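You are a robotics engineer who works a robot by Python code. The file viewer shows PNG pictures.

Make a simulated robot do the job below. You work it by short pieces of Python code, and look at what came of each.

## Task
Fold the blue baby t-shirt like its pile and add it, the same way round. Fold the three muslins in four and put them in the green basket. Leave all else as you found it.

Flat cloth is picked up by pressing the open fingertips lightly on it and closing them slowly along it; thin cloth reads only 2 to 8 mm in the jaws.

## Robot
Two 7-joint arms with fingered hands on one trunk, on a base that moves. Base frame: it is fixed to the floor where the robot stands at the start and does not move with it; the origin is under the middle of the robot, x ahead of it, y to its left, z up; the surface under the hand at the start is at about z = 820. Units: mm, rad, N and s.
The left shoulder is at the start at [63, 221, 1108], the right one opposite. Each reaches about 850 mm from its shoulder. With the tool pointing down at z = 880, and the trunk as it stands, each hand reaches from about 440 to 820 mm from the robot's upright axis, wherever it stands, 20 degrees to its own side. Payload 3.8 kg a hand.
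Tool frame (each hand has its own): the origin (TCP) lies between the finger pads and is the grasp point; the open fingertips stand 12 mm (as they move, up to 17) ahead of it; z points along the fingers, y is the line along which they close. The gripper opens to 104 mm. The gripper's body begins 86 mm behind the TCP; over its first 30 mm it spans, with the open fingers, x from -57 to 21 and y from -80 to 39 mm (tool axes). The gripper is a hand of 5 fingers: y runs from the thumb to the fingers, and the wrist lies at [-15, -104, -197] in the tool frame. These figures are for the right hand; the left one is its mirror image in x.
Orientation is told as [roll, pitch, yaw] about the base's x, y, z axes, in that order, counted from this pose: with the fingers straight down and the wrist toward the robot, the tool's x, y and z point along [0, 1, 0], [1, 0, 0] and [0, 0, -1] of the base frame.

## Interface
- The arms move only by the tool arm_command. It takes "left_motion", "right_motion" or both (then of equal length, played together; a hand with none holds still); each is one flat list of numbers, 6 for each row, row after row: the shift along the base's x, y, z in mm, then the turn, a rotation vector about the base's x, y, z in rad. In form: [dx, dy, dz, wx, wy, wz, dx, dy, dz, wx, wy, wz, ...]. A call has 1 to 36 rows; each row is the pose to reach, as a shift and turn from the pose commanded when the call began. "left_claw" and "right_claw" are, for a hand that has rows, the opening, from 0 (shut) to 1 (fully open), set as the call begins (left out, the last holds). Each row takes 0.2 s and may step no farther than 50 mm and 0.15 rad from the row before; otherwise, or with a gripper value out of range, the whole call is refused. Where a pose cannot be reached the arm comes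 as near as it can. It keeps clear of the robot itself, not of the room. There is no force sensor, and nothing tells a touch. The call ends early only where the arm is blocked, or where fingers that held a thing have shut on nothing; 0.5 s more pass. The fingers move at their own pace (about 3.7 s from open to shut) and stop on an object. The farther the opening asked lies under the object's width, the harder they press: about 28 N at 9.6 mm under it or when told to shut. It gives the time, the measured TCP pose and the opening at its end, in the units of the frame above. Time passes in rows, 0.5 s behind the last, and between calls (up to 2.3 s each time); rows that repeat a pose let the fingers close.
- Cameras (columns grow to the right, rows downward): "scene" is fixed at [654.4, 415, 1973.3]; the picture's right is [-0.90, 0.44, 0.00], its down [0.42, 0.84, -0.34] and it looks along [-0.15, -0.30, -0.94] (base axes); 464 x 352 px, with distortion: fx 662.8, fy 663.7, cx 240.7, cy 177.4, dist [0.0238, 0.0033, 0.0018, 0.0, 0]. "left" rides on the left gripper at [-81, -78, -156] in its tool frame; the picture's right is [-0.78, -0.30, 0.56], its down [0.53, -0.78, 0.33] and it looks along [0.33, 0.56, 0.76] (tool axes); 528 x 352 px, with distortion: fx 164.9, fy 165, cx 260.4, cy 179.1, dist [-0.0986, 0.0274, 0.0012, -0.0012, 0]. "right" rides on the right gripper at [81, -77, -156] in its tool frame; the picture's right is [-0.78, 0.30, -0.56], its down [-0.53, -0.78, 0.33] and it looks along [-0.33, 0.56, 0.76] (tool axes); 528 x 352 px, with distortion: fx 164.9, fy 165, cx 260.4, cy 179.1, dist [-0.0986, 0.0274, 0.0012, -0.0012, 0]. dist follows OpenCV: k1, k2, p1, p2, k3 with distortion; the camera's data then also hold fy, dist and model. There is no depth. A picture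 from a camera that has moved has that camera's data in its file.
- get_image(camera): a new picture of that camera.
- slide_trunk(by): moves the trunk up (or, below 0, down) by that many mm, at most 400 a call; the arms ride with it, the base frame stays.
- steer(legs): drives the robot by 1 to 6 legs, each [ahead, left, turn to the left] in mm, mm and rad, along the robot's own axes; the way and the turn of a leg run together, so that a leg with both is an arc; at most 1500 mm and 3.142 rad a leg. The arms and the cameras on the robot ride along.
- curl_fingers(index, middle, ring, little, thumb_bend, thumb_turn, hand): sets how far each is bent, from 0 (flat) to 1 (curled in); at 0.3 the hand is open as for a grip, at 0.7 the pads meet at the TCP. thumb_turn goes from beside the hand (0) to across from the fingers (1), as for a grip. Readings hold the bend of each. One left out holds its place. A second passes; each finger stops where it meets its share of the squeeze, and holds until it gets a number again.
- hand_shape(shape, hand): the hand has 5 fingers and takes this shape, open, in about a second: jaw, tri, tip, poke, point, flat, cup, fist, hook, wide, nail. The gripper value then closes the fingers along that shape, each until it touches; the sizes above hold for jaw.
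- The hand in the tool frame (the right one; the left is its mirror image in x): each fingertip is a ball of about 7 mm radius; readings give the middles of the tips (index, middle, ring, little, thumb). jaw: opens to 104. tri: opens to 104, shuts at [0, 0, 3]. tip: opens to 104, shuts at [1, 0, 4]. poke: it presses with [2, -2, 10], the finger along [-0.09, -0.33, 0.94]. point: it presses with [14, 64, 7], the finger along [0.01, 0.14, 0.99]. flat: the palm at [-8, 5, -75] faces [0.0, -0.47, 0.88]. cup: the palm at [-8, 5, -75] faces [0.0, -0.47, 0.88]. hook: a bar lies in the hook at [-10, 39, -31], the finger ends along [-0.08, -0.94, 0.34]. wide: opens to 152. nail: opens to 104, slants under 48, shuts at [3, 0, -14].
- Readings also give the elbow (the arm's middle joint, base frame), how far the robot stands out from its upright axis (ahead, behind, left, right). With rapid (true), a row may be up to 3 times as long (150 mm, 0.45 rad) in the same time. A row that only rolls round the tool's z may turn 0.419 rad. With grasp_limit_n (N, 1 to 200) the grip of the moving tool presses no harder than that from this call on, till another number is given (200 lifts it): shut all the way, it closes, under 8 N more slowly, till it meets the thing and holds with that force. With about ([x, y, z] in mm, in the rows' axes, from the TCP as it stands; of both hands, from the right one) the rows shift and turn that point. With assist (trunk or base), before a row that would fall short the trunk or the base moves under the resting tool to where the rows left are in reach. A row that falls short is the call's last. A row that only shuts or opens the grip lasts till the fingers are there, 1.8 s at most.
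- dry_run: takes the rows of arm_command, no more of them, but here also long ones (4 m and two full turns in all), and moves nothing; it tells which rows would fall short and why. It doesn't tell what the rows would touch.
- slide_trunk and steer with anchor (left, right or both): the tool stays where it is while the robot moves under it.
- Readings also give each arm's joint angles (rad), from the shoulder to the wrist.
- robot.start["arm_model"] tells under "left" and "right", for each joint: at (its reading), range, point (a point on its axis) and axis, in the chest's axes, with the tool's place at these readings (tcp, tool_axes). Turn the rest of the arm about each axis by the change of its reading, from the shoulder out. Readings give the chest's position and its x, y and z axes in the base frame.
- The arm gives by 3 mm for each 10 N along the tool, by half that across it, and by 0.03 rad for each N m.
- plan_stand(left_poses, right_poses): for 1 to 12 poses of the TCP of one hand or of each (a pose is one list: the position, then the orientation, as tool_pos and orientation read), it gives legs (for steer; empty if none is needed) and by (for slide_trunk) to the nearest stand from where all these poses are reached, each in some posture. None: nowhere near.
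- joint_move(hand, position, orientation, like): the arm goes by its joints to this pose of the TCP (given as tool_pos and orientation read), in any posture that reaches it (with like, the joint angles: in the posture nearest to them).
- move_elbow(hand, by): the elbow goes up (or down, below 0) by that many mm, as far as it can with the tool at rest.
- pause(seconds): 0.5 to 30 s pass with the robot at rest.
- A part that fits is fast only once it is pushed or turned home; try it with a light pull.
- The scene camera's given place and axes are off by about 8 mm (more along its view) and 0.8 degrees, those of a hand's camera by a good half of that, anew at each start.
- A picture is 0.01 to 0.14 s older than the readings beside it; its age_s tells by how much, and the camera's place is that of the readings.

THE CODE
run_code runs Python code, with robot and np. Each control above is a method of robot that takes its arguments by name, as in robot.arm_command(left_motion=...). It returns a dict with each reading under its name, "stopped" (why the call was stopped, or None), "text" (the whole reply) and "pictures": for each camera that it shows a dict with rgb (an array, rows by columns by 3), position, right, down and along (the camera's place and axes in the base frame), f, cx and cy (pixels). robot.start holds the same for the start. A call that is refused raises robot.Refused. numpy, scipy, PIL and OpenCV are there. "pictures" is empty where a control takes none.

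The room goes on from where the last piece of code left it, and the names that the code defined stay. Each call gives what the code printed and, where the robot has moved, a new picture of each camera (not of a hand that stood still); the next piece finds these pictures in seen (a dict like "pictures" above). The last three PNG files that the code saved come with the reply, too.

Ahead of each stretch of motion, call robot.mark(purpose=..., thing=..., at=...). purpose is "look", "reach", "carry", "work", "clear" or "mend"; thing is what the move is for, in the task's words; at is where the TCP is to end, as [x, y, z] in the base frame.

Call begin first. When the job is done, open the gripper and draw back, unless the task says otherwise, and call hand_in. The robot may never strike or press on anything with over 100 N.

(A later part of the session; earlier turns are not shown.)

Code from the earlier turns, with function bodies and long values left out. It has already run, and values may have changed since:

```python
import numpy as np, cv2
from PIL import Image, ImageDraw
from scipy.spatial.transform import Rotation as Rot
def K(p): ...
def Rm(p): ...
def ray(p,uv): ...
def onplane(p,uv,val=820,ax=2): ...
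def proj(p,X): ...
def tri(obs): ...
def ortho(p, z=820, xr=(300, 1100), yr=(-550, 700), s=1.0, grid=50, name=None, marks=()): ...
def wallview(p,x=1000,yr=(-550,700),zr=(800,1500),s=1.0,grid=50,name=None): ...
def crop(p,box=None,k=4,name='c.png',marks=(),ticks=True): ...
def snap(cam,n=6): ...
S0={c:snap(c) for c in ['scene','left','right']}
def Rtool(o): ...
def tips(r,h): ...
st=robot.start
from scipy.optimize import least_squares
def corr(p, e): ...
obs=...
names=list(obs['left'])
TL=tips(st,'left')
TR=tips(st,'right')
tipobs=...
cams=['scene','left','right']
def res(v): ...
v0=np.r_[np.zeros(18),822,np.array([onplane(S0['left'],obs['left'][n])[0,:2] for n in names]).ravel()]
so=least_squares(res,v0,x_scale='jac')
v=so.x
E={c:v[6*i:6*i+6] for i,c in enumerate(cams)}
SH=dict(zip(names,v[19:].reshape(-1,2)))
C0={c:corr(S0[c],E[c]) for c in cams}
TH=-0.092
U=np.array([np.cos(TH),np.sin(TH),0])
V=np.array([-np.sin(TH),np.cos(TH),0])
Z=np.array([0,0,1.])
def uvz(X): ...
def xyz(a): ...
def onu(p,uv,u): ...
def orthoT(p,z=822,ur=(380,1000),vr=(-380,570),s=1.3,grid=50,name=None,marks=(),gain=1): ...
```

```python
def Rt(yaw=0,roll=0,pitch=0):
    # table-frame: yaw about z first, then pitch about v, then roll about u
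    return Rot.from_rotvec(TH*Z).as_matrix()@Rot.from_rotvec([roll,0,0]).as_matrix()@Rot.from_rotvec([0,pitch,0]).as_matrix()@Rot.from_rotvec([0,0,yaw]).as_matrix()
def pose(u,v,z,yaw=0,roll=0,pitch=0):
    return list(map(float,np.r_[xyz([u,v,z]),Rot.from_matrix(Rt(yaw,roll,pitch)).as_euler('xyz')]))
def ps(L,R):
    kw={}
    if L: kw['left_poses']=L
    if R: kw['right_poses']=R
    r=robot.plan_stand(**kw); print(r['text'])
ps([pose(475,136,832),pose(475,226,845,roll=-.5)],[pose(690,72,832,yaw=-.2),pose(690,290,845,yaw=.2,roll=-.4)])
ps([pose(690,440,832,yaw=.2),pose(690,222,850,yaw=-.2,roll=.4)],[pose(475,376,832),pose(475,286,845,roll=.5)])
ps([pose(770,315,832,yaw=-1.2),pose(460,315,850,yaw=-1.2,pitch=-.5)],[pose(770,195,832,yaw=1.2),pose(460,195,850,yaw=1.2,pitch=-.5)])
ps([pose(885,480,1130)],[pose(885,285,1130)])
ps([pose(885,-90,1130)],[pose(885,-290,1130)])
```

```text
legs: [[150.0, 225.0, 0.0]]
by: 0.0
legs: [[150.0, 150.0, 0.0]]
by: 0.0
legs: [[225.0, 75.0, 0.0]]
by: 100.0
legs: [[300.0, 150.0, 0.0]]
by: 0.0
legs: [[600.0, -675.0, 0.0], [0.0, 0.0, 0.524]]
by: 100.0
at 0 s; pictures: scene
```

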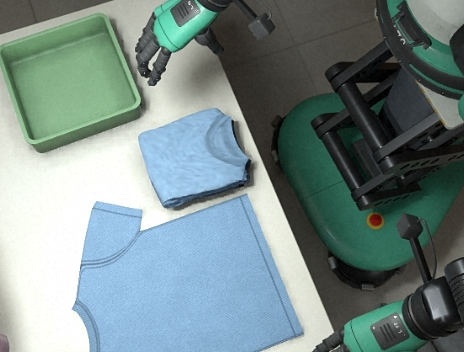

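```python
AM=robot.start['arm_model']
def rotm(a,t):
    x,y,z=a;c=np.cos(t);s=np.sin(t);C=1-c
    return np.array([[c+x*x*C,x*y*C-z*s,x*z*C+y*s],[y*x*C+z*s,c+y*y*C,y*z*C-x*s],[z*x*C-y*s,z*y*C+x*s,c+z*z*C]])
MD={h:dict(at=np.array(m['at']),rg=np.array(m['range']),pt=np.array(m['point']),ax=np.array(m['axis'])/np.linalg.norm(m['axis'],axis=1)[:,None],tcp=np.array(m['tcp']),R=Rot.from_matrix(np.array(m['tool_axes']).T).as_matrix()) for h,m in AM.items()}
def fk(h,q):
    m=MD[h];R=np.eye(3);t=np.zeros(3);P=[];A=[]
    for i in range(7):
        P.append(R@m['pt'][i]+t);A.append(R@m['ax'][i])
        Ri=rotm(m['ax'][i],q[i]-m['at'][i]); t=R@(m['pt'][i]-Ri@m['pt'][i])+t; R=R@Ri
    return R@m['tcp']+t,R@m['R'],np.array(P),np.array(A)
def rv(R):
    w=np.array([R[2,1]-R[1,2],R[0,2]-R[2,0],R[1,0]-R[0,1]])/2;s=np.linalg.norm(w);c=(np.trace(R)-1)/2
    return w if s<1e-8 else w/s*np.arctan2(s,c)
def ik(h,p,R,q0,it=60,mg=0.04):
    m=MD[h];q=np.array(q0,float);lo=m['rg'][:,0]+mg;hi=m['rg'][:,1]-mg
    for k in range(it):
        t,Rc,P,A=fk(h,q);e=np.r_[p-t,200*rv(R@Rc.T)]
        if np.linalg.norm(e)<0.3:break
        J=np.r_[np.cross(A,t-P).T,200*A.T];w=np.ones(7)
        for _ in range(3):
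            Jw=J*w;dq=w*(Jw.T@np.linalg.solve(Jw@Jw.T+100*np.eye(6),e))
            bad=((q<=lo+1e-6)&(dq<0))|((q>=hi-1e-6)&(dq>0))
            if not bad.any():break
            w[bad]=0
        dq*=min(1,0.3/max(1e-9,abs(dq).max()));q=np.clip(q+dq,lo,hi)
    return q,np.linalg.norm(e)
def chest_of(r): return np.array(r['chest position']),np.array(r['chest axes']).T
cp0,cR0=chest_of(st); b0=st['robot x, y, heading']
def chest_at(u,v,hd,dz=0):
    Rz=rotm(Z,hd+TH-b0[2]); return xyz([u,v,dz])+Rz@(cp0-np.r_[b0[:2],0]),Rz@cR0
def solve(h,ps_,ch,q0=None):
    cp,cR=ch; p=cR.T@(np.array(ps_[:3])-cp);R=cR.T@Rtool(ps_[3:])
    q,e=ik(h,p,R,MD[h]['at'] if q0 is None else q0)
    t,_,P,_=fk(h,q); return q,e,uvz(P@cR.T+cp)
for h in MD:
    P=MD[h]['pt'];print(h,np.linalg.norm(P[3]-P[1]),np.linalg.norm(P[5]-P[3]),np.linalg.norm(P[5]-P[1]),MD[h]['R'].T@(P[5]-MD[h]['tcp']),MD[h]['R'].T@MD[h]['ax'][6])
    for qq in (0.035,0.3,0.6,2.5):
        q=MD[h]['at'].copy();q[3]=qq;P=fk(h,q)[2];print(qq,np.linalg.norm(P[5]-P[1]))
print(cp0,cR0, cR0.T@(np.array(st['left_tool_pos'])-cp0))
ch=chest_at(0,0,-TH)
for v_ in (-200,0,200,400):
    print(v_,[(u_,round(solve('right',pose(u_,v_,832),ch)[1])) for u_ in range(350,900,50)])
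```

```text
left 293.52037407989246 329.2764492034011 353.9564238716399 [  14.985 -104.452 -197.22 ] [ 0.    -0.602 -0.799]
0.035 620.9093940892361
0.3 621.8752339773029
0.6 609.8628515852145
2.5 253.95942159596035
right 293.4688228756166 329.2667763379719 363.7785865055831 [ -15.061 -104.432 -197.233] [0.    0.602 0.799]
0.035 620.8484097705169
0.3 621.8140763863108
0.6 609.8028981444971
2.5 253.93931922714395
[  24.     0.1 1115. ] [[ 0.983  0.     0.186]
 [-0.     1.     0.   ]
 [-0.186 -0.     0.983]] [429.564 393.751  -8.043]
-200 [(350, 62), (400, 27), (450, 0), (500, 0), (550, 0), (600, 0), (650, 0), (700, 0), (750, 0), (800, 0), (850, 54)]
0 [(350, 0), (400, 0), (450, 0), (500, 0), (550, 0), (600, 0), (650, 0), (700, 0), (750, 0), (800, 28), (850, 81)]
200 [(350, 0), (400, 0), (450, 0), (500, 0), (550, 0), (600, 0), (650, 0), (700, 23), (750, 52), (800, 137), (850, 163)]
400 [(350, 159), (400, 153), (450, 148), (500, 147), (550, 151), (600, 150), (650, 133), (700, 154), (750, 175), (800, 198), (850, 224)]
at 0 s; pictures: none, as the robot has not moved
```

```python
crop(S0['scene'],(260,0,464,300),4,'a.png')
for n,uv in {'upper bar':(360,120),'lower bar':(341,160),'base front':(301,202),'chest ring':(398,66)}.items():
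    print(n,onplane(C0['scene'],uv,-3,1).round(0))
print(tri([(C0['scene'],(375,220)),(C0['left'],(497,324))]))
def best(h,ps_,ch,n=12,seed=0):
    rng=np.random.default_rng(seed);m=MD[h];b=None
    for i in range(n):
        q0=m['at'] if i==0 else np.clip(m['at']+rng.normal(0,.6,7),m['rg'][:,0],m['rg'][:,1])
        q,e,P=solve(h,ps_,ch,q0)
        if b is None or e<b[1]: b=(q,e,P)
        if e<1: break
    return b
tests={'R flap near L':('left',[pose(475,136,832),pose(475,226,845,roll=-.5)]),'R flap far R':('right',[pose(690,72,832,yaw=-.2),pose(690,290,845,yaw=.2,roll=-.3)]),
'L flap far L':('left',[pose(690,440,832,yaw=.2),pose(690,222,850,yaw=-.2,roll=.3)]),'L flap near R':('right',[pose(475,376,832),pose(475,286,845,roll=.5)]),
'half L':('left',[pose(770,315,832,yaw=-1.2),pose(460,315,850,yaw=-1.2,pitch=-.5)]),'half R':('right',[pose(770,195,832,yaw=1.2),pose(460,195,850,yaw=1.2,pitch=-.5)])}
for b in [(100,110,0),(130,120,0.1),(160,130,0.15),(130,120,.25)]:
    ch=chest_at(*b);print(b)
    for n,(h,pp) in tests.items():
        print('  ',n,[(round(e),q.round(1).tolist(),P[3].round(-1).tolist()) for q,e,P in [best(h,p,ch) for p in pp]])
```

```text
upper bar [[142.  -3. 681.]]
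lower bar [[148.  -3. 454.]]
base front [[235.  -3. 234.]]
chest ring [[104.  -3. 882.]]
(array([-27.373,  78.348, -82.71 ]), [0.05730861139635969, 0.05730861139630823])
(100, 110, 0)
   R flap near L [(0, [0.8, 0.5, -1.1, 2.4, 0.2, -1.9, 1.3], [340.0, 450.0, 900.0]), (27, [0.4, 1.3, -0.6, 2.5, 0.8, -0.9, 1.3], [210.0, 610.0, 1010.0])]
   R flap far R [(0, [1.5, 0.5, -1.5, 1.6, 0.7, -1.4, 1.4], [430.0, -210.0, 1040.0]), (5, [1.6, -0.4, -1.6, 0.8, 0.8, -1.4, 0.9], [420.0, 20.0, 1070.0])]
   L flap far L [(0, [0.7, 0.9, -0.5, 1.8, 0.6, -1.3, 0.7], [290.0, 560.0, 960.0]), (0, [1.1, 0.5, -1.0, 1.7, 0.4, -1.6, 0.6], [390.0, 450.0, 960.0])]
   L flap near R [(12, [1.5, -0.4, -1.6, 1.4, 0.7, -1.7, 1.8], [420.0, 20.0, 1030.0]), (0, [1.4, 0.2, -1.6, 2.1, 0.4, -1.4, 2.1], [430.0, -140.0, 1000.0])]
   half L [(0, [1.3, 0.4, -0.7, 0.8, 1.4, -1.4, -1.1], [420.0, 440.0, 1000.0]), (31, [0.7, 1.9, -1.0, 2.5, 2.0, -0.2, -1.3], [160.0, 620.0, 1160.0])]
   half R [(0, [1.6, -0.2, -1.2, 0.3, 1.7, -1.0, -0.9], [440.0, -30.0, 1060.0]), (0, [1.5, 0.5, -1.8, 2.4, 0.3, -1.2, 0.8], [420.0, -230.0, 1040.0])]
(130, 120, 0.1)
   R flap near L [(0, [0.9, 0.4, -1.3, 2.4, 0.2, -1.9, 1.3], [360.0, 450.0, 900.0]), (32, [0.4, 1.1, -0.6, 2.5, 0.8, -1.0, 1.2], [210.0, 600.0, 960.0])]
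   R flap far R [(0, [1.5, 0.7, -1.5, 1.9, 0.7, -1.5, 1.5], [460.0, -230.0, 1050.0]), (0, [1.6, -0.1, -1.6, 1.1, 0.8, -1.5, 1.1], [490.0, 0.0, 1070.0])]
   L flap far L [(0, [0.8, 0.8, -0.6, 1.8, 0.6, -1.4, 0.7], [290.0, 570.0, 950.0]), (0, [1.2, 0.4, -1.1, 1.7, 0.4, -1.6, 0.6], [410.0, 460.0, 960.0])]
   L flap near R [(0, [1.6, -0.3, -1.7, 1.6, 0.8, -1.8, 1.9], [470.0, 50.0, 1050.0]), (0, [1.4, 0.3, -1.6, 2.2, 0.4, -1.5, 2.2], [480.0, -130.0, 1000.0])]
   half L [(0, [1.3, 0.4, -0.7, 0.9, 1.4, -1.4, -1.0], [420.0, 460.0, 990.0]), (39, [0.4, 1.7, -0.7, 2.5, 1.8, -0.2, -1.1], [160.0, 640.0, 1140.0])]
   half R [(0, [1.5, 0.3, -1.3, 1.0, 1.6, -1.0, -0.5], [500.0, -120.0, 1040.0]), (17, [1.2, 0.6, -1.6, 2.5, 0.2, -1.4, 0.6], [440.0, -200.0, 970.0])]
(160, 130, 0.15)
   R flap near L [(0, [1.0, 0.3, -1.4, 2.4, 0.3, -2.0, 1.5], [400.0, 460.0, 920.0]), (45, [0.5, 1.0, -0.7, 2.5, 0.8, -1.1, 1.1], [230.0, 600.0, 940.0])]
   R flap far R [(0, [1.5, 0.8, -1.5, 2.1, 0.7, -1.5, 1.6], [490.0, -240.0, 1050.0]), (0, [1.6, 0.0, -1.6, 1.4, 0.8, -1.6, 1.2], [540.0, -10.0, 1070.0])]
   L flap far L [(0, [0.8, 0.8, -0.6, 1.9, 0.6, -1.4, 0.7], [300.0, 580.0, 940.0]), (0, [1.2, 0.3, -1.1, 1.8, 0.4, -1.7, 0.7], [420.0, 470.0, 960.0])]
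   L flap near R [(0, [1.5, -0.2, -1.7, 1.7, 0.8, -1.8, 2.0], [510.0, 60.0, 1050.0]), (0, [1.4, 0.4, -1.7, 2.4, 0.3, -1.6, 2.2], [520.0, -110.0, 990.0])]
   half L [(0, [1.2, 0.4, -0.8, 1.1, 1.3, -1.4, -0.9], [430.0, 480.0, 980.0]), (53, [0.3, 1.7, -0.7, 2.5, 1.9, -0.3, -1.2], [170.0, 660.0, 1120.0])]
   half R [(0, [1.5, 0.5, -1.4, 1.3, 1.5, -1.0, -0.3], [530.0, -150.0, 1040.0]), (43, [1.2, 0.5, -1.6, 2.5, 0.2, -1.6, 0.6], [490.0, -150.0, 950.0])]
(130, 120, 0.25)
   R flap near L [(0, [1.0, 0.3, -1.3, 2.3, 0.2, -1.9, 1.2], [330.0, 450.0, 910.0]), (7, [0.6, 0.9, -0.8, 2.5, 0.6, -1.2, 1.1], [180.0, 580.0, 930.0])]
   R flap far R [(0, [1.5, 0.9, -1.5, 2.0, 0.7, -1.5, 1.6], [480.0, -230.0, 1050.0]), (0, [1.6, 0.1, -1.6, 1.3, 0.8, -1.6, 1.2], [530.0, -10.0, 1070.0])]
   L flap far L [(0, [1.0, 0.6, -0.7, 1.7, 0.6, -1.4, 0.6], [290.0, 550.0, 950.0]), (0, [1.2, 0.2, -1.1, 1.6, 0.4, -1.6, 0.6], [380.0, 440.0, 970.0])]
   L flap near R [(0, [1.5, -0.1, -1.6, 1.7, 0.8, -1.8, 2.0], [500.0, 60.0, 1040.0]), (0, [1.3, 0.5, -1.6, 2.3, 0.3, -1.6, 2.2], [510.0, -120.0, 1000.0])]
   half L [(0, [1.4, 0.0, -0.8, 0.5, 1.4, -1.3, -1.2], [420.0, 420.0, 1040.0]), (19, [-0.6, 1.9, 0.4, 2.5, 1.0, -0.2, -0.2], [170.0, 640.0, 1160.0])]
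   half R [(0, [1.5, 0.6, -1.3, 1.3, 1.5, -1.0, -0.4], [520.0, -150.0, 1040.0]), (39, [1.1, 0.6, -1.5, 2.5, 0.2, -1.6, 0.6], [480.0, -160.0, 950.0])]
at 0 s; pictures: a.png
```

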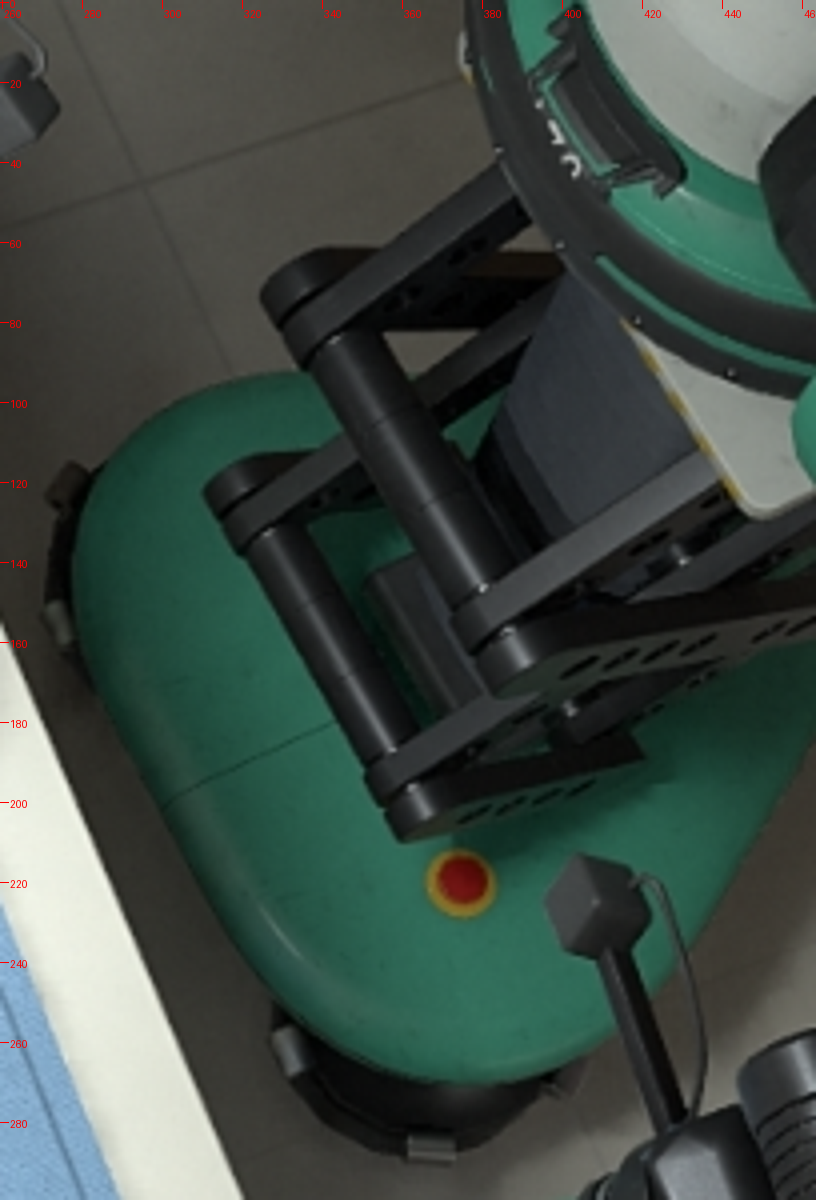

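```python
import time,itertools
tests={'Rn':('left',[pose(478,137,832),pose(478,226,848,roll=-.4)]),'Rf':('right',[pose(681,74,832,yaw=-.5),pose(681,285,850,yaw=.5,roll=-.3)]),
'Lf':('left',[pose(683,440,832,yaw=.5),pose(683,226,850,yaw=-.5,roll=.3)]),'Ln':('right',[pose(478,375,832),pose(478,288,848,roll=.4)]),
'hL':('left',[pose(765,318,832,yaw=-1.4),pose(620,318,960,yaw=-1.3,pitch=-.2),pose(480,318,860,yaw=-1.2,pitch=-.3)]),'hR':('right',[pose(765,193,832,yaw=1.4),pose(620,193,960,yaw=1.3,pitch=-.2),pose(480,193,860,yaw=1.2,pitch=-.3)]),
'tL':('left',[pose(540,320,835,yaw=-1.4,roll=-.3),pose(520,100,900,yaw=-1.4,roll=-.3)]),'tR':('right',[pose(540,190,835,yaw=1.4,roll=.3),pose(520,-30,900,yaw=1.4,roll=.3)])}
t0=time.time();out=[]
for b in itertools.product((80,130,170),(140,),(0,0.15),(0,100,180)):
    ch=chest_at(*b)
    es={n:[round(best(h,p,ch,n=5)[1]) for p in pp] for n,(h,pp) in tests.items()}
    print(b,es)
print(time.time()-t0)
```

```text
(80, 140, 0, 0) {'Rn': [0, 11], 'Rf': [0, 0], 'Lf': [0, 0], 'Ln': [0, 0], 'hL': [0, 0, 0], 'hR': [20, 0, 0], 'tL': [0, 0], 'tR': [0, 0]}
(80, 140, 0, 100) {'Rn': [0, 0], 'Rf': [0, 0], 'Lf': [0, 0], 'Ln': [0, 0], 'hL': [20, 0, 0], 'hR': [35, 0, 0], 'tL': [0, 0], 'tR': [0, 0]}
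(80, 140, 0, 180) {'Rn': [0, 0], 'Rf': [0, 5], 'Lf': [0, 0], 'Ln': [0, 0], 'hL': [43, 0, 0], 'hR': [56, 0, 0], 'tL': [0, 0], 'tR': [0, 0]}
(80, 140, 0.15, 0) {'Rn': [0, 0], 'Rf': [0, 0], 'Lf': [0, 0], 'Ln': [0, 0], 'hL': [26, 0, 0], 'hR': [0, 0, 0], 'tL': [0, 0], 'tR': [0, 0]}
(80, 140, 0.15, 100) {'Rn': [0, 0], 'Rf': [0, 0], 'Lf': [0, 0], 'Ln': [0, 0], 'hL': [42, 0, 0], 'hR': [11, 0, 0], 'tL': [0, 0], 'tR': [0, 0]}
(80, 140, 0.15, 180) {'Rn': [0, 0], 'Rf': [0, 0], 'Lf': [0, 0], 'Ln': [0, 0], 'hL': [60, 0, 0], 'hR': [35, 0, 0], 'tL': [0, 0], 'tR': [0, 0]}
(130, 140, 0, 0) {'Rn': [0, 48], 'Rf': [0, 0], 'Lf': [0, 0], 'Ln': [0, 0], 'hL': [0, 0, 29], 'hR': [0, 0, 0], 'tL': [0, 0], 'tR': [0, 0]}
(130, 140, 0, 100) {'Rn': [0, 1], 'Rf': [0, 0], 'Lf': [0, 0], 'Ln': [0, 0], 'hL': [0, 0, 0], 'hR': [0, 0, 0], 'tL': [0, 0], 'tR': [0, 0]}
(130, 140, 0, 180) {'Rn': [0, 0], 'Rf': [0, 0], 'Lf': [0, 0], 'Ln': [0, 0], 'hL': [1, 0, 0], 'hR': [27, 0, 0], 'tL': [0, 0], 'tR': [0, 0]}
(130, 140, 0.15, 0) {'Rn': [0, 22], 'Rf': [0, 0], 'Lf': [0, 0], 'Ln': [0, 0], 'hL': [0, 0, 8], 'hR': [0, 0, 15], 'tL': [0, 0], 'tR': [0, 0]}
(130, 140, 0.15, 100) {'Rn': [0, 0], 'Rf': [0, 0], 'Lf': [0, 0], 'Ln': [0, 0], 'hL': [4, 0, 0], 'hR': [0, 0, 0], 'tL': [0, 0], 'tR': [0, 0]}
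(130, 140, 0.15, 180) {'Rn': [0, 0], 'Rf': [0, 0], 'Lf': [0, 0], 'Ln': [0, 0], 'hL': [29, 0, 0], 'hR': [0, 0, 0], 'tL': [0, 0], 'tR': [0, 0]}
(170, 140, 0, 0) {'Rn': [0, 75], 'Rf': [0, 0], 'Lf': [0, 0], 'Ln': [0, 0], 'hL': [0, 0, 53], 'hR': [0, 0, 14], 'tL': [0, 0], 'tR': [0, 0]}
(170, 140, 0, 100) {'Rn': [0, 26], 'Rf': [0, 0], 'Lf': [0, 0], 'Ln': [0, 0], 'hL': [0, 0, 17], 'hR': [0, 0, 0], 'tL': [0, 0], 'tR': [0, 0]}
(170, 140, 0, 180) {'Rn': [0, 0], 'Rf': [0, 0], 'Lf': [0, 0], 'Ln': [0, 0], 'hL': [0, 0, 0], 'hR': [0, 0, 0], 'tL': [0, 0], 'tR': [0, 0]}
(170, 140, 0.15, 0) {'Rn': [0, 50], 'Rf': [0, 0], 'Lf': [0, 0], 'Ln': [0, 0], 'hL': [0, 0, 34], 'hR': [0, 0, 37], 'tL': [0, 0], 'tR': [0, 0]}
(170, 140, 0.15, 100) {'Rn': [0, 3], 'Rf': [0, 0], 'Lf': [0, 0], 'Ln': [0, 0], 'hL': [0, 0, 0], 'hR': [0, 0, 0], 'tL': [0, 0], 'tR': [0, 0]}
(170, 140, 0.15, 180) {'Rn': [0, 0], 'Rf': [0, 0], 'Lf': [0, 0], 'Ln': [0, 0], 'hL': [0, 0, 0], 'hR': [0, 0, 0], 'tL': [0, 0], 'tR': [0, 0]}
1.5512988567352295
at 0 s; pictures: none, as the robot has not moved
```

```python
def show(r,keys=('left','right')):
    print('t',r['time_s'],'stopped',r['stopped'])
    for h in keys:
        print(h,uvz(r[h+'_tool_pos']).round(1),np.round(r[h+'_orientation'],3),'w',r[h+'_grip_width'],'q',np.round(r[h+'_joint angles'],2),'elb',uvz(r[h+'_elbow']).round(0))
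def csnap(c,n=5): return corr(snap(c,n),E[c])
robot.mark(purpose='reach',thing='blue baby t-shirt',at=[float(a) for a in xyz([683,440,832])])
r=robot.steer(legs=[[150,131,0]]); print(r['text'])
S1={c:snap(c) for c in ['left','right']}
r=robot.slide_trunk(by=100); print(r['text'])
S2={c:snap(c) for c in ['scene','left','right']}
LAST=r
```

```text
time_s: 2.2
left_tool_pos: [597.1, 523.2, 1026.5]
left_orientation: [-0.007, -0.005, -0.007]
left_grip_width: 103.8
left_shape: jaw
left_bend: [0.3, 0.3, 0.3, 0.3, 0.3, 0.97]
left_fingertips: [[-6.3, 58.8, 2.9], [11.0, 59.1, 3.9], [28.0, 59.6, 0.2], [42.6, 56.8, -19.4], [-0.1, -59.4, 1.2]]
left_joint angles: [0.328, 1.161, 0.466, 2.129, 1.234, -1.686, 0.344]
left_elbow: [256.1, 624.0, 1008.9]
right_tool_pos: [638.5, 34.3, 1039.1]
right_orientation: [-0.003, 0.007, -0.007]
right_grip_width: 103.7
right_shape: jaw
right_bend: [0.3, 0.3, 0.3, 0.3, 0.3, 0.97]
right_fingertips: [[6.5, 58.1, 3.0], [-10.9, 58.3, 3.5], [-28.0, 58.4, -0.7], [-43.1, 56.8, -19.3], [0.2, -59.3, 2.1]]
right_joint angles: [1.792, 0.771, -1.203, 2.089, 1.166, -1.714, 1.211]
right_elbow: [441.1, -276.0, 1127.2]
trunk travel left (down, up): [-190.0, 267.0]
robot x, y, heading: [151.9, 129.4, -0.003]
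stands out: [560.0, 390.0, 570.0, 470.0]
chest position: [175.5, 130.7, 1115.1]
chest axes: [[0.9824, -0.0028, -0.1867], [0.0027, 1.0, -0.0007], [0.1867, 0.0001, 0.9824]]
time_s: 4.0
left_tool_pos: [596.8, 522.4, 1125.7]
left_orientation: [-0.009, -0.002, -0.007]
left_grip_width: 103.8
left_shape: jaw
left_bend: [0.3, 0.3, 0.3, 0.3, 0.3, 0.97]
left_fingertips: [[-6.3, 58.8, 2.9], [11.0, 59.1, 3.9], [28.0, 59.6, 0.2], [42.6, 56.8, -19.4], [-0.1, -59.4, 1.2]]
left_joint angles: [0.394, 1.157, 0.239, 2.033, 1.18, -1.642, 0.332]
left_elbow: [244.9, 620.9, 1120.1]
right_tool_pos: [638.2, 33.5, 1138.6]
right_orientation: [0.002, 0.009, -0.007]
right_grip_width: 103.7
right_shape: jaw
right_bend: [0.3, 0.3, 0.3, 0.3, 0.3, 0.97]
right_fingertips: [[6.5, 58.1, 3.0], [-10.9, 58.3, 3.5], [-28.0, 58.4, -0.7], [-43.1, 56.8, -19.3], [0.2, -59.3, 2.1]]
right_joint angles: [1.337, 0.592, -0.864, 1.984, 0.887, -1.88, 1.005]
right_elbow: [429.0, -236.2, 1156.9]
trunk travel left (down, up): [-290.0, 167.0]
robot x, y, heading: [151.5, 129.2, -0.003]
stands out: [560.0, 390.0, 560.0, 440.0]
chest position: [142.1, 129.9, 1219.2]
chest axes: [[0.9972, -0.0028, -0.0741], [0.0028, 1.0, -0.0001], [0.0741, -0.0001, 0.9972]]
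at 4 s; pictures: scene, right, left
```

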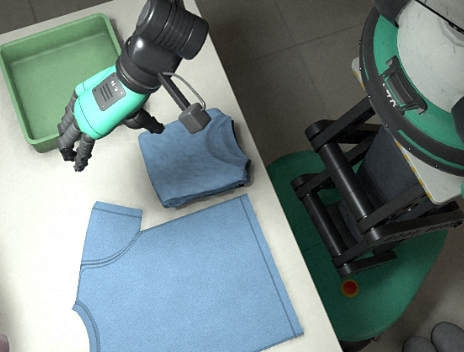

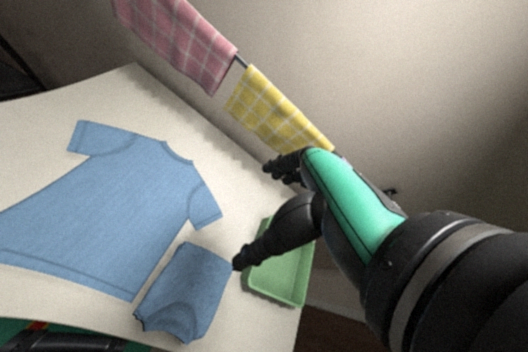

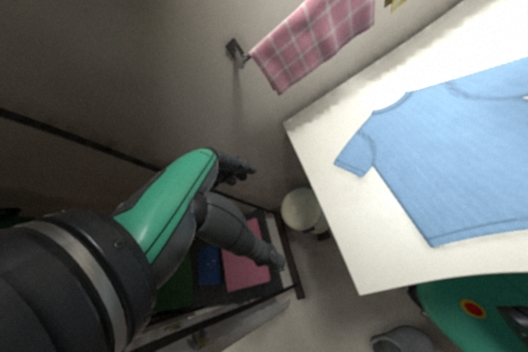

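```python
SHm=[uvz(SH[n]) for n in SH]
orthoT(corr(S1['left'],E['left']),z=823,ur=(380,900),vr=(0,570),s=1.6,name='a.png',marks=SHm)
orthoT(corr(S1['right'],E['right']),z=823,ur=(380,900),vr=(-100,570),s=1.6,name='b.png',marks=SHm)
orthoT(corr(S2['right'],E['right']),z=823,ur=(380,900),vr=(-100,570),s=1.6,name='c.png',marks=SHm)
ch=chest_of(LAST)
print({n:[round(best(h,p,ch,n=5)[1]) for p in pp] for n,(h,pp) in tests.items()})

CMD={}
def sync(r,hs=('left','right')):
    for h in hs: CMD[h]=(np.array(r[h+'_tool_pos'],float),Rot.from_euler('xyz',r[h+'_orientation']))
sync(LAST)
def PR(p): return np.array(p[:3],float),Rot.from_euler('xyz',p[3:])
def rows_of(h,poses):
    p0,r0=CMD[h];o=[]
    for p in poses:
        a,b=PR(p); o+=list(a-p0)+list((b*r0.inv()).as_rotvec())
    return [float(x) for x in o]
def cur(h):
    p,r=CMD[h]; return list(p)+list(r.as_euler('xyz'))
from scipy.interpolate import PchipInterpolator
def path(h,way,n,ease=True,start=None,ts=None):
    W=[start or cur(h)]+list(way); r0=PR(W[0])[1]
    X=np.array([np.r_[w[:3],(PR(w)[1]*r0.inv()).as_rotvec()] for w in W])
    if ts is None:
        d=np.maximum(np.linalg.norm(np.diff(X[:,:3],axis=0),axis=1),300*np.linalg.norm(np.diff(X[:,3:],axis=0),axis=1))+1e-3
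        s=np.r_[0,np.cumsum(d)]/d.sum()
    else: s=np.r_[0,ts]
    t=np.arange(1,n+1)/n
    if ease: t=0.45*t+0.55*(1-np.cos(np.pi*t))/2
    Y=PchipInterpolator(s,X)(t)
    return [list(y[:3])+list((Rot.from_rotvec(y[3:])*r0).as_euler('xyz')) for y in Y]
def dry(L=None,R=None):
    kw={}
    if L: kw['left_motion']=rows_of('left',L)
    if R: kw['right_motion']=rows_of('right',R)
    r=robot.dry_run(**kw); print(r['text']); return r
def go(L=None,R=None,lc=None,rc=None,quiet=False,**kw):
    global LAST
    if L: kw['left_motion']=rows_of('left',L)
    if R: kw['right_motion']=rows_of('right',R)
    if lc is not None: kw['left_claw']=lc
    if rc is not None: kw['right_claw']=rc
    r=robot.arm_command(**kw); LAST=r
    for h,Pp in (('left',L),('right',R)):
        if Pp:
            CMD[h]=PR(Pp[-1])
            if not quiet or r['stopped']:
                print(h,'at',uvz(r[h+'_tool_pos']).round(1),'err',(uvz(r[h+'_tool_pos'])-uvz(Pp[-1][:3])).round(1),'rot',(Rot.from_euler('xyz',r[h+'_orientation'])*CMD[h][1].inv()).as_rotvec().round(3),'w',r[h+'_grip_width'],'q',np.round(r[h+'_joint angles'],2),'elb',uvz(r[h+'_elbow']).round(0))
    if r['stopped']: print('STOPPED',r['stopped'],r['text']); sync(r,[h for h,Pp in (('left',L),('right',R)) if Pp])
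    return r
Lw=[pose(660,460,930,yaw=.4),pose(683,440,855,yaw=.52)]
Rw=[pose(500,300,960),pose(478,375,855)]
La=path('left',Lw,14);Ra=path('right',Rw,14)
def flap(u,v0,v1,z0,z1,hh,yaw0,yaw1,roll1,n=16):
    o=[]
    for i in range(1,n+1):
        t=i/n;t=0.45*t+0.55*(1-np.cos(np.pi*t))/2;a=np.pi*t
        o.append(pose(u,(v0+v1)/2+(v0-v1)/2*np.cos(a),z0+(z1-z0)*t+hh*np.sin(a),yaw=yaw0+(yaw1-yaw0)*t,roll=roll1*t))
    return o
dry(La+flap(683,440,226,832,850,90,.52,-.52,.3),Ra+flap(478,375,290,832,846,35,0,0,.4))
```

```text
{'Rn': [0, 0], 'Rf': [0, 0], 'Lf': [0, 0], 'Ln': [0, 0], 'hL': [18, 0, 0], 'hR': [1, 0, 0], 'tL': [0, 0], 'tR': [0, 0]}
every row is in reach
left fingertips at the last pose, as now bent (base frame): [[744.0, 127.0, 839.0], [755.0, 140.0, 842.0], [765.0, 151.0, 850.0], [771.0, 159.0, 873.0], [652.0, 196.0, 858.0]]
right fingertips at the last pose, as now bent (base frame): [[560.0, 246.0, 847.0], [560.0, 231.0, 839.0], [558.0, 214.0, 837.0], [554.0, 193.0, 848.0], [443.0, 251.0, 845.0]]
at 4 s; pictures: scene, a.png, b.png, c.png
```

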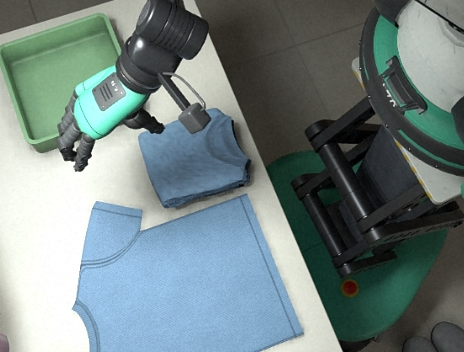

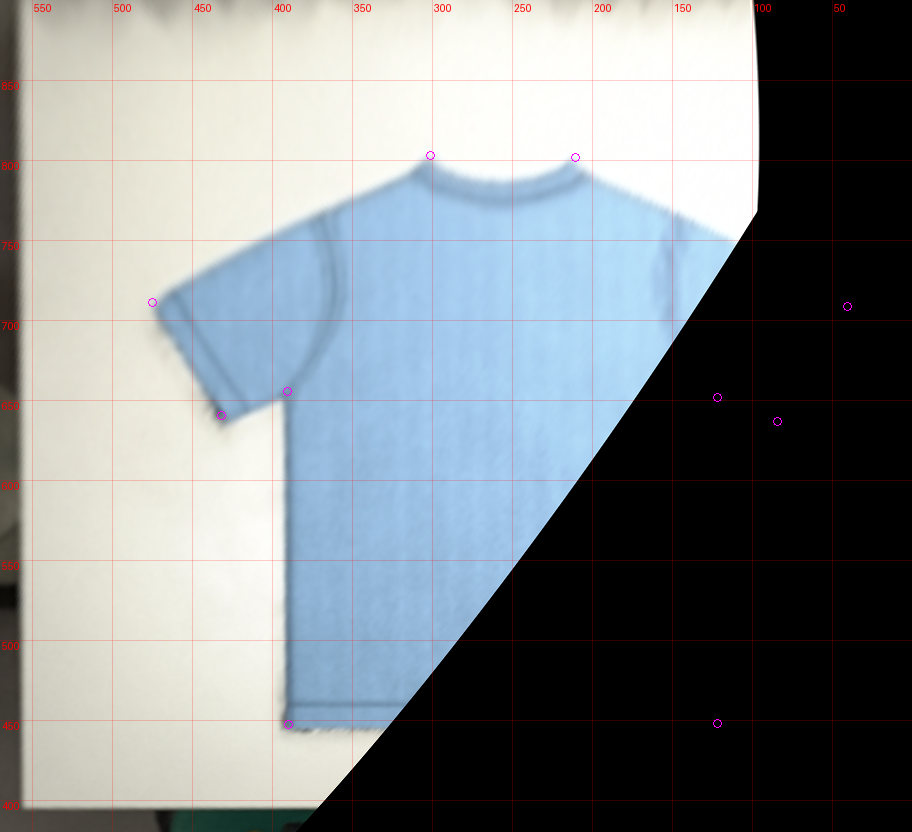

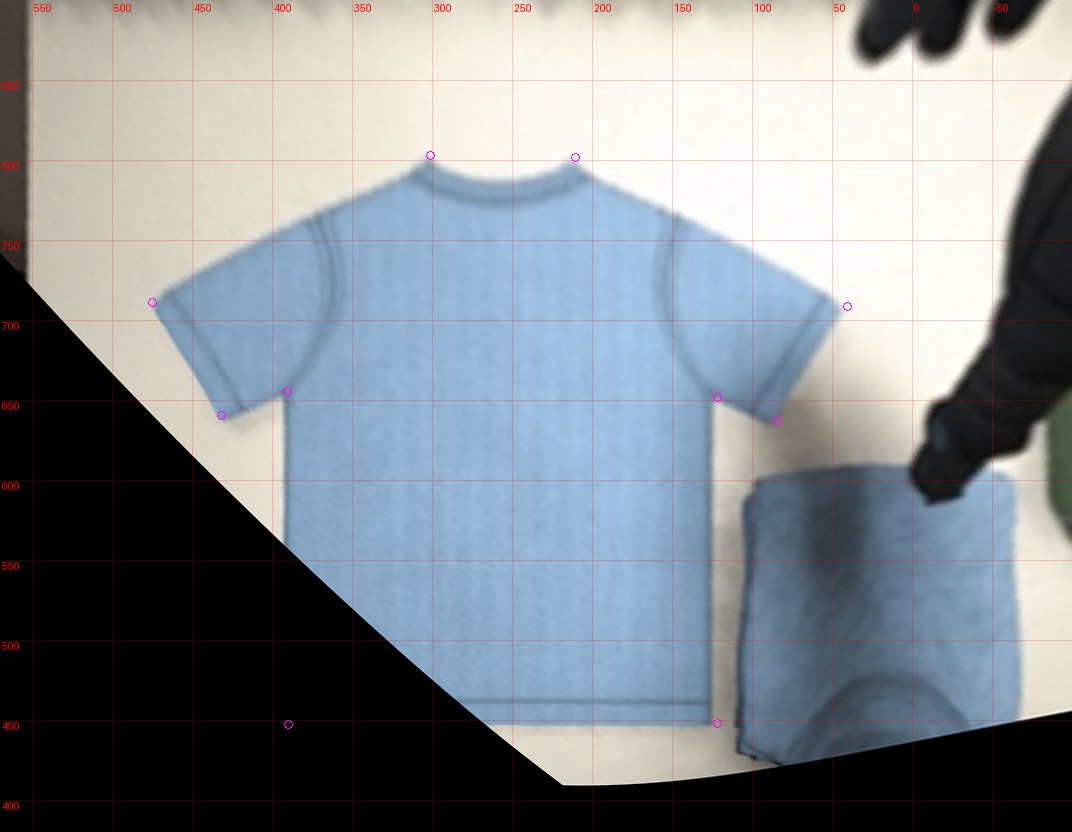

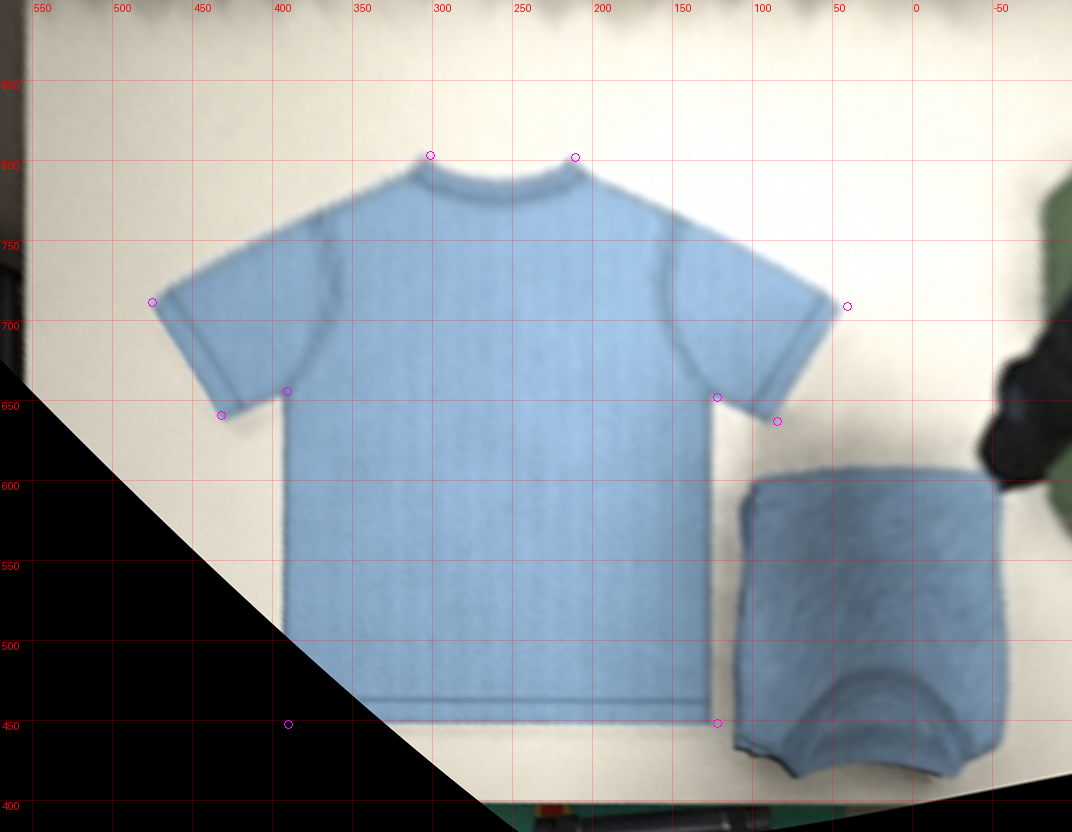

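```python
robot.mark(purpose='reach',thing='blue baby t-shirt, left sleeve and left hem corner',at=[float(a) for a in xyz([681,439,833])])
La=path('left',[pose(655,462,930,yaw=.4),pose(681,439,852,yaw=.52)],14)
Ra=path('right',[pose(500,335,950),pose(480,378,852)],14)
r=go(La,Ra,lc=.36,rc=.36)
print(r['left_fingertips'],r['right_fingertips'])
S3={c:snap(c) for c in ['scene','left','right']}
for c,n in (('left','a.png'),('right','b.png')):
    T=tips(r,c);T2=T.copy();T2[:,2]=823
    crop(corr(S3[c],E[c]),(130,60,400,330),4,n,marks=np.r_[T,T2])
```

```text
left at [680.3 438.9 853.1] err [-0.7 -0.1  1.1] rot [ 0.011 -0.002  0.001] w 37.2 q [ 0.6   0.6  -0.62  1.65  0.23 -1.4   0.99] elb [ 283.  528. 1011.]
right at [479.  378.  852.7] err [-1.   0.   0.7] rot [-0.002 -0.002 -0.002] w 37.5 q [ 1.08 -0.22 -1.63  1.45  0.38 -1.7   1.73] elb [ 414.   37. 1064.]
[[-5.9, 25.0, 4.5], [11.4, 24.5, 4.4], [26.4, 27.2, 0.0], [41.9, 29.1, -12.2], [-0.2, -25.1, 3.0]] [[6.0, 25.7, 4.3], [-11.2, 25.9, 3.8], [-27.7, 25.9, 0.4], [-43.2, 29.8, -12.4], [-0.3, -26.2, 2.9]]
at 7 s; pictures: scene, right, left, a.png, b.png
```

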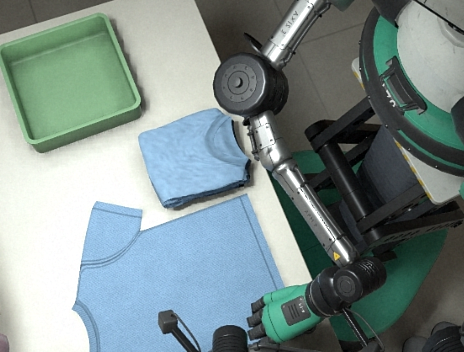

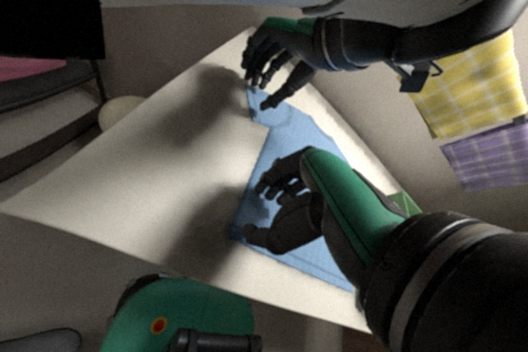

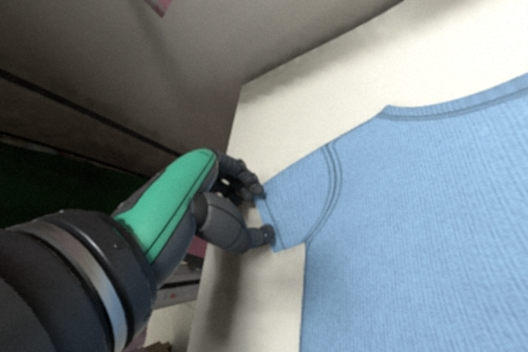

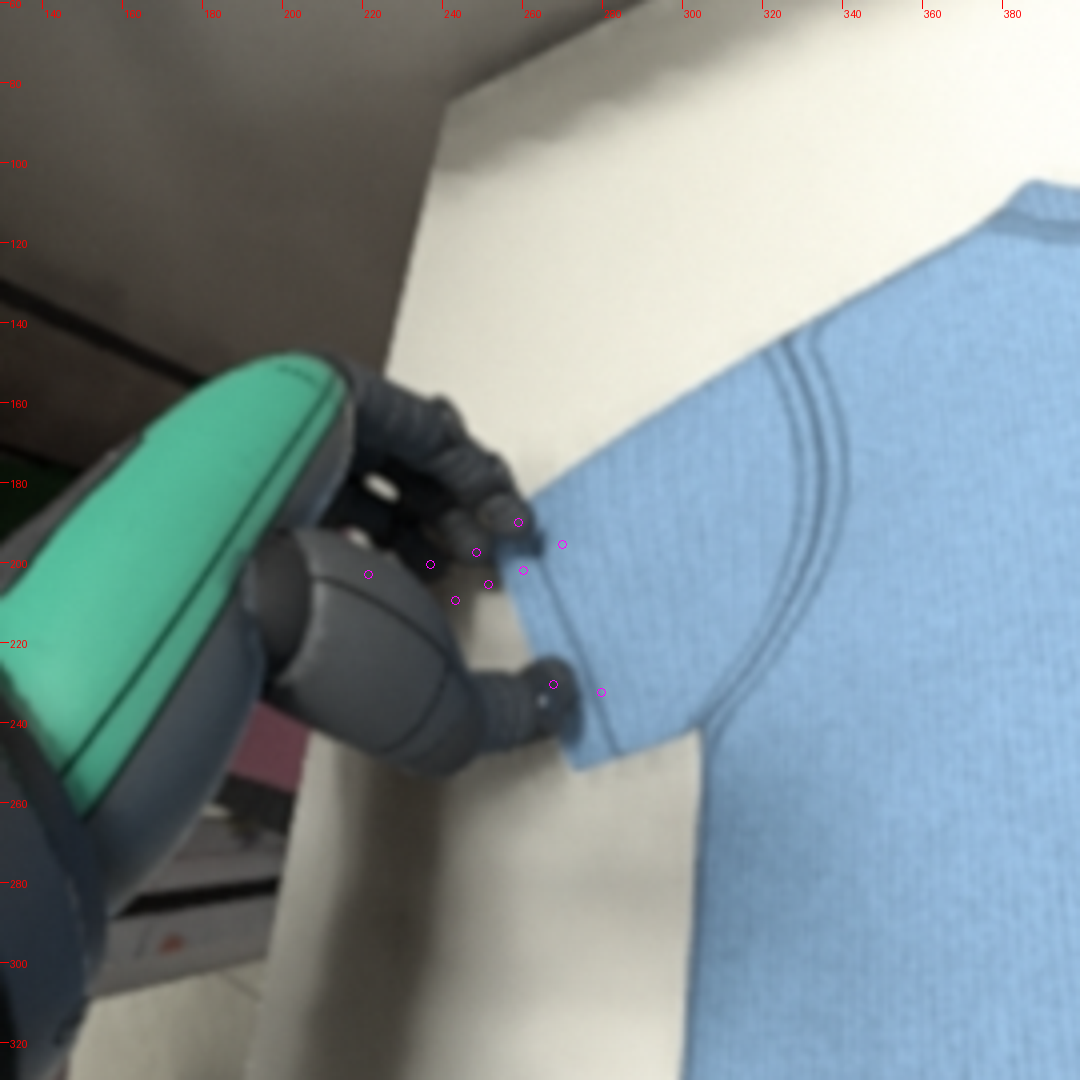

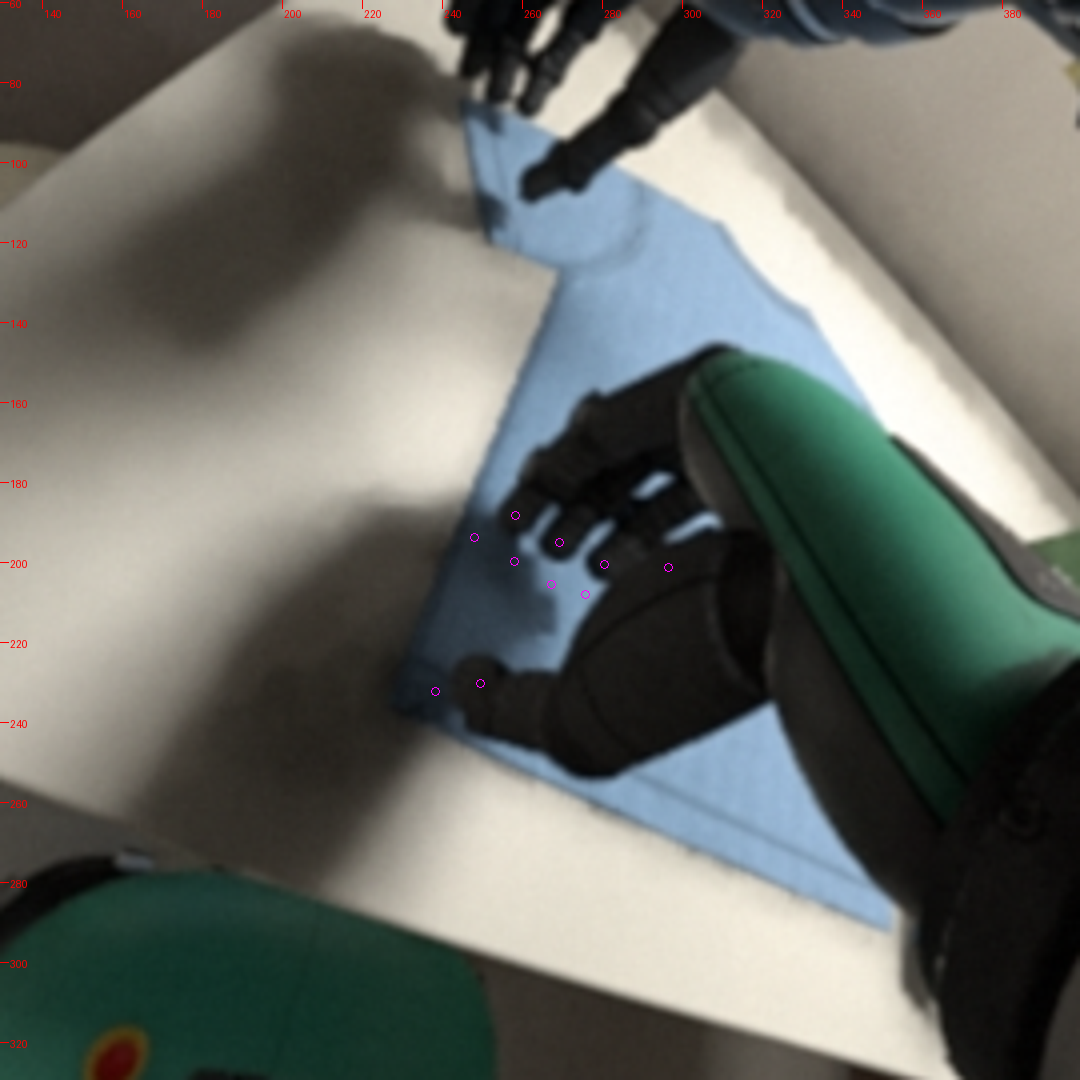

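```python
def lower(h,zs,du=0,dv=0):
    c=cur(h);d=xyz([du,dv,0]);n=len(zs);return [[c[0]+d[0]*(i+1)/n,c[1]+d[1]*(i+1)/n,z]+c[3:] for i,z in enumerate(zs)]
r=go(lower('left',[844,837,833,831.5]),lower('right',[844,837,833,831.5],du=1))
print(r['left_fingertips'],r['right_fingertips'])
```

```text
left at [680.9 438.9 836.5] err [-0.1 -0.1  5. ] rot [ 0.002 -0.005  0.001] w 38.1 q [ 0.58  0.59 -0.62  1.62  0.22 -1.35  1.  ] elb [ 280.  526. 1006.]
right at [479.9 377.6 833. ] err [-1.1 -0.4  1.5] rot [-0.002 -0.002 -0.002] w 37.5 q [ 1.01 -0.21 -1.61  1.41  0.3  -1.67  1.7 ] elb [ 403.   36. 1048.]
[[-5.9, 25.0, 4.5], [11.4, 24.5, 4.4], [26.4, 27.2, 0.0], [41.9, 29.1, -12.2], [-0.2, -26.7, 3.0]] [[6.0, 25.7, 4.3], [-11.2, 25.9, 3.8], [-27.7, 25.9, 0.4], [-43.2, 29.8, -12.4], [-0.3, -26.2, 2.9]]
at 9 s; pictures: scene, right, left
```

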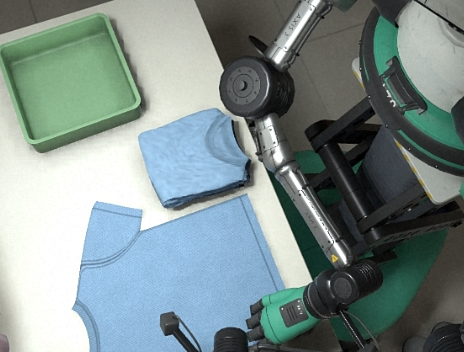

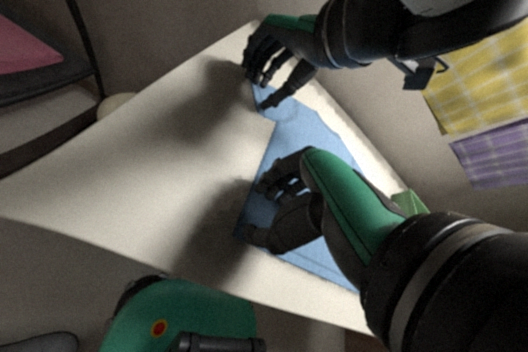

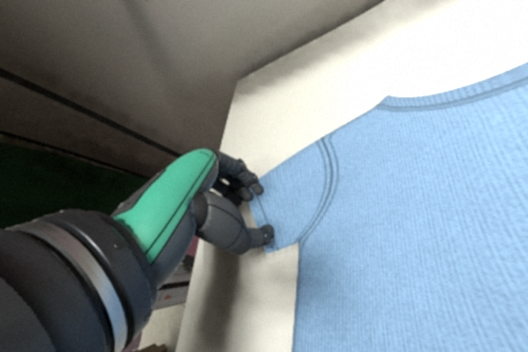

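```python
r=go(None,[pose(481,378,828.8,pitch=-.02)])
print(r['right_fingertips'])
r=go([cur('left')]*8,[cur('right')]*8,lc=0,rc=0)
print(r['left_fingertips'],r['right_fingertips'])
def handviews(box=(180,120,340,290),k=6):
    out={}
    for c,n in (('left','a.png'),('right','b.png')):
        p=csnap(c);out[c]=p;q=dict(p);q['rgb']=(255*(p['rgb']/255.)**.7).astype(np.uint8)
        crop(q,box,k,n)
    return out
hv=handviews()
```

```text
right at [479.4 377.3 830.9] err [-1.6 -0.7  2.1] rot [-0.    -0.003 -0.002] w 37.5 q [ 1.   -0.21 -1.63  1.42  0.28 -1.67  1.71] elb [ 402.   36. 1047.]
[[6.0, 25.7, 4.3], [-11.2, 25.9, 3.8], [-27.7, 25.9, 0.4], [-43.2, 29.8, -12.4], [-0.3, -26.2, 2.9]]
left at [680.7 437.9 837.1] err [-0.3 -1.1  5.6] rot [-0.001 -0.004 -0.   ] w 0.0 q [ 0.58  0.59 -0.62  1.62  0.22 -1.35  1.  ] elb [ 280.  526. 1006.]
right at [479.7 377.2 831.1] err [-1.3 -0.8  2.3] rot [ 0.001 -0.003 -0.002] w 0.0 q [ 1.   -0.21 -1.63  1.42  0.28 -1.67  1.71] elb [ 402.   36. 1047.]
[[-6.4, 2.5, 3.7], [11.9, 2.6, 4.3], [27.2, 0.0, 1.7], [41.9, 1.8, -12.8], [-0.6, -9.7, 3.9]] [[6.7, 2.2, 4.0], [-10.1, 2.2, 4.7], [-27.0, -1.7, 0.6], [-43.0, 1.1, -12.0], [-0.1, -7.8, 3.0]]
at 19 s; pictures: scene, right, left, a.png, b.png
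```

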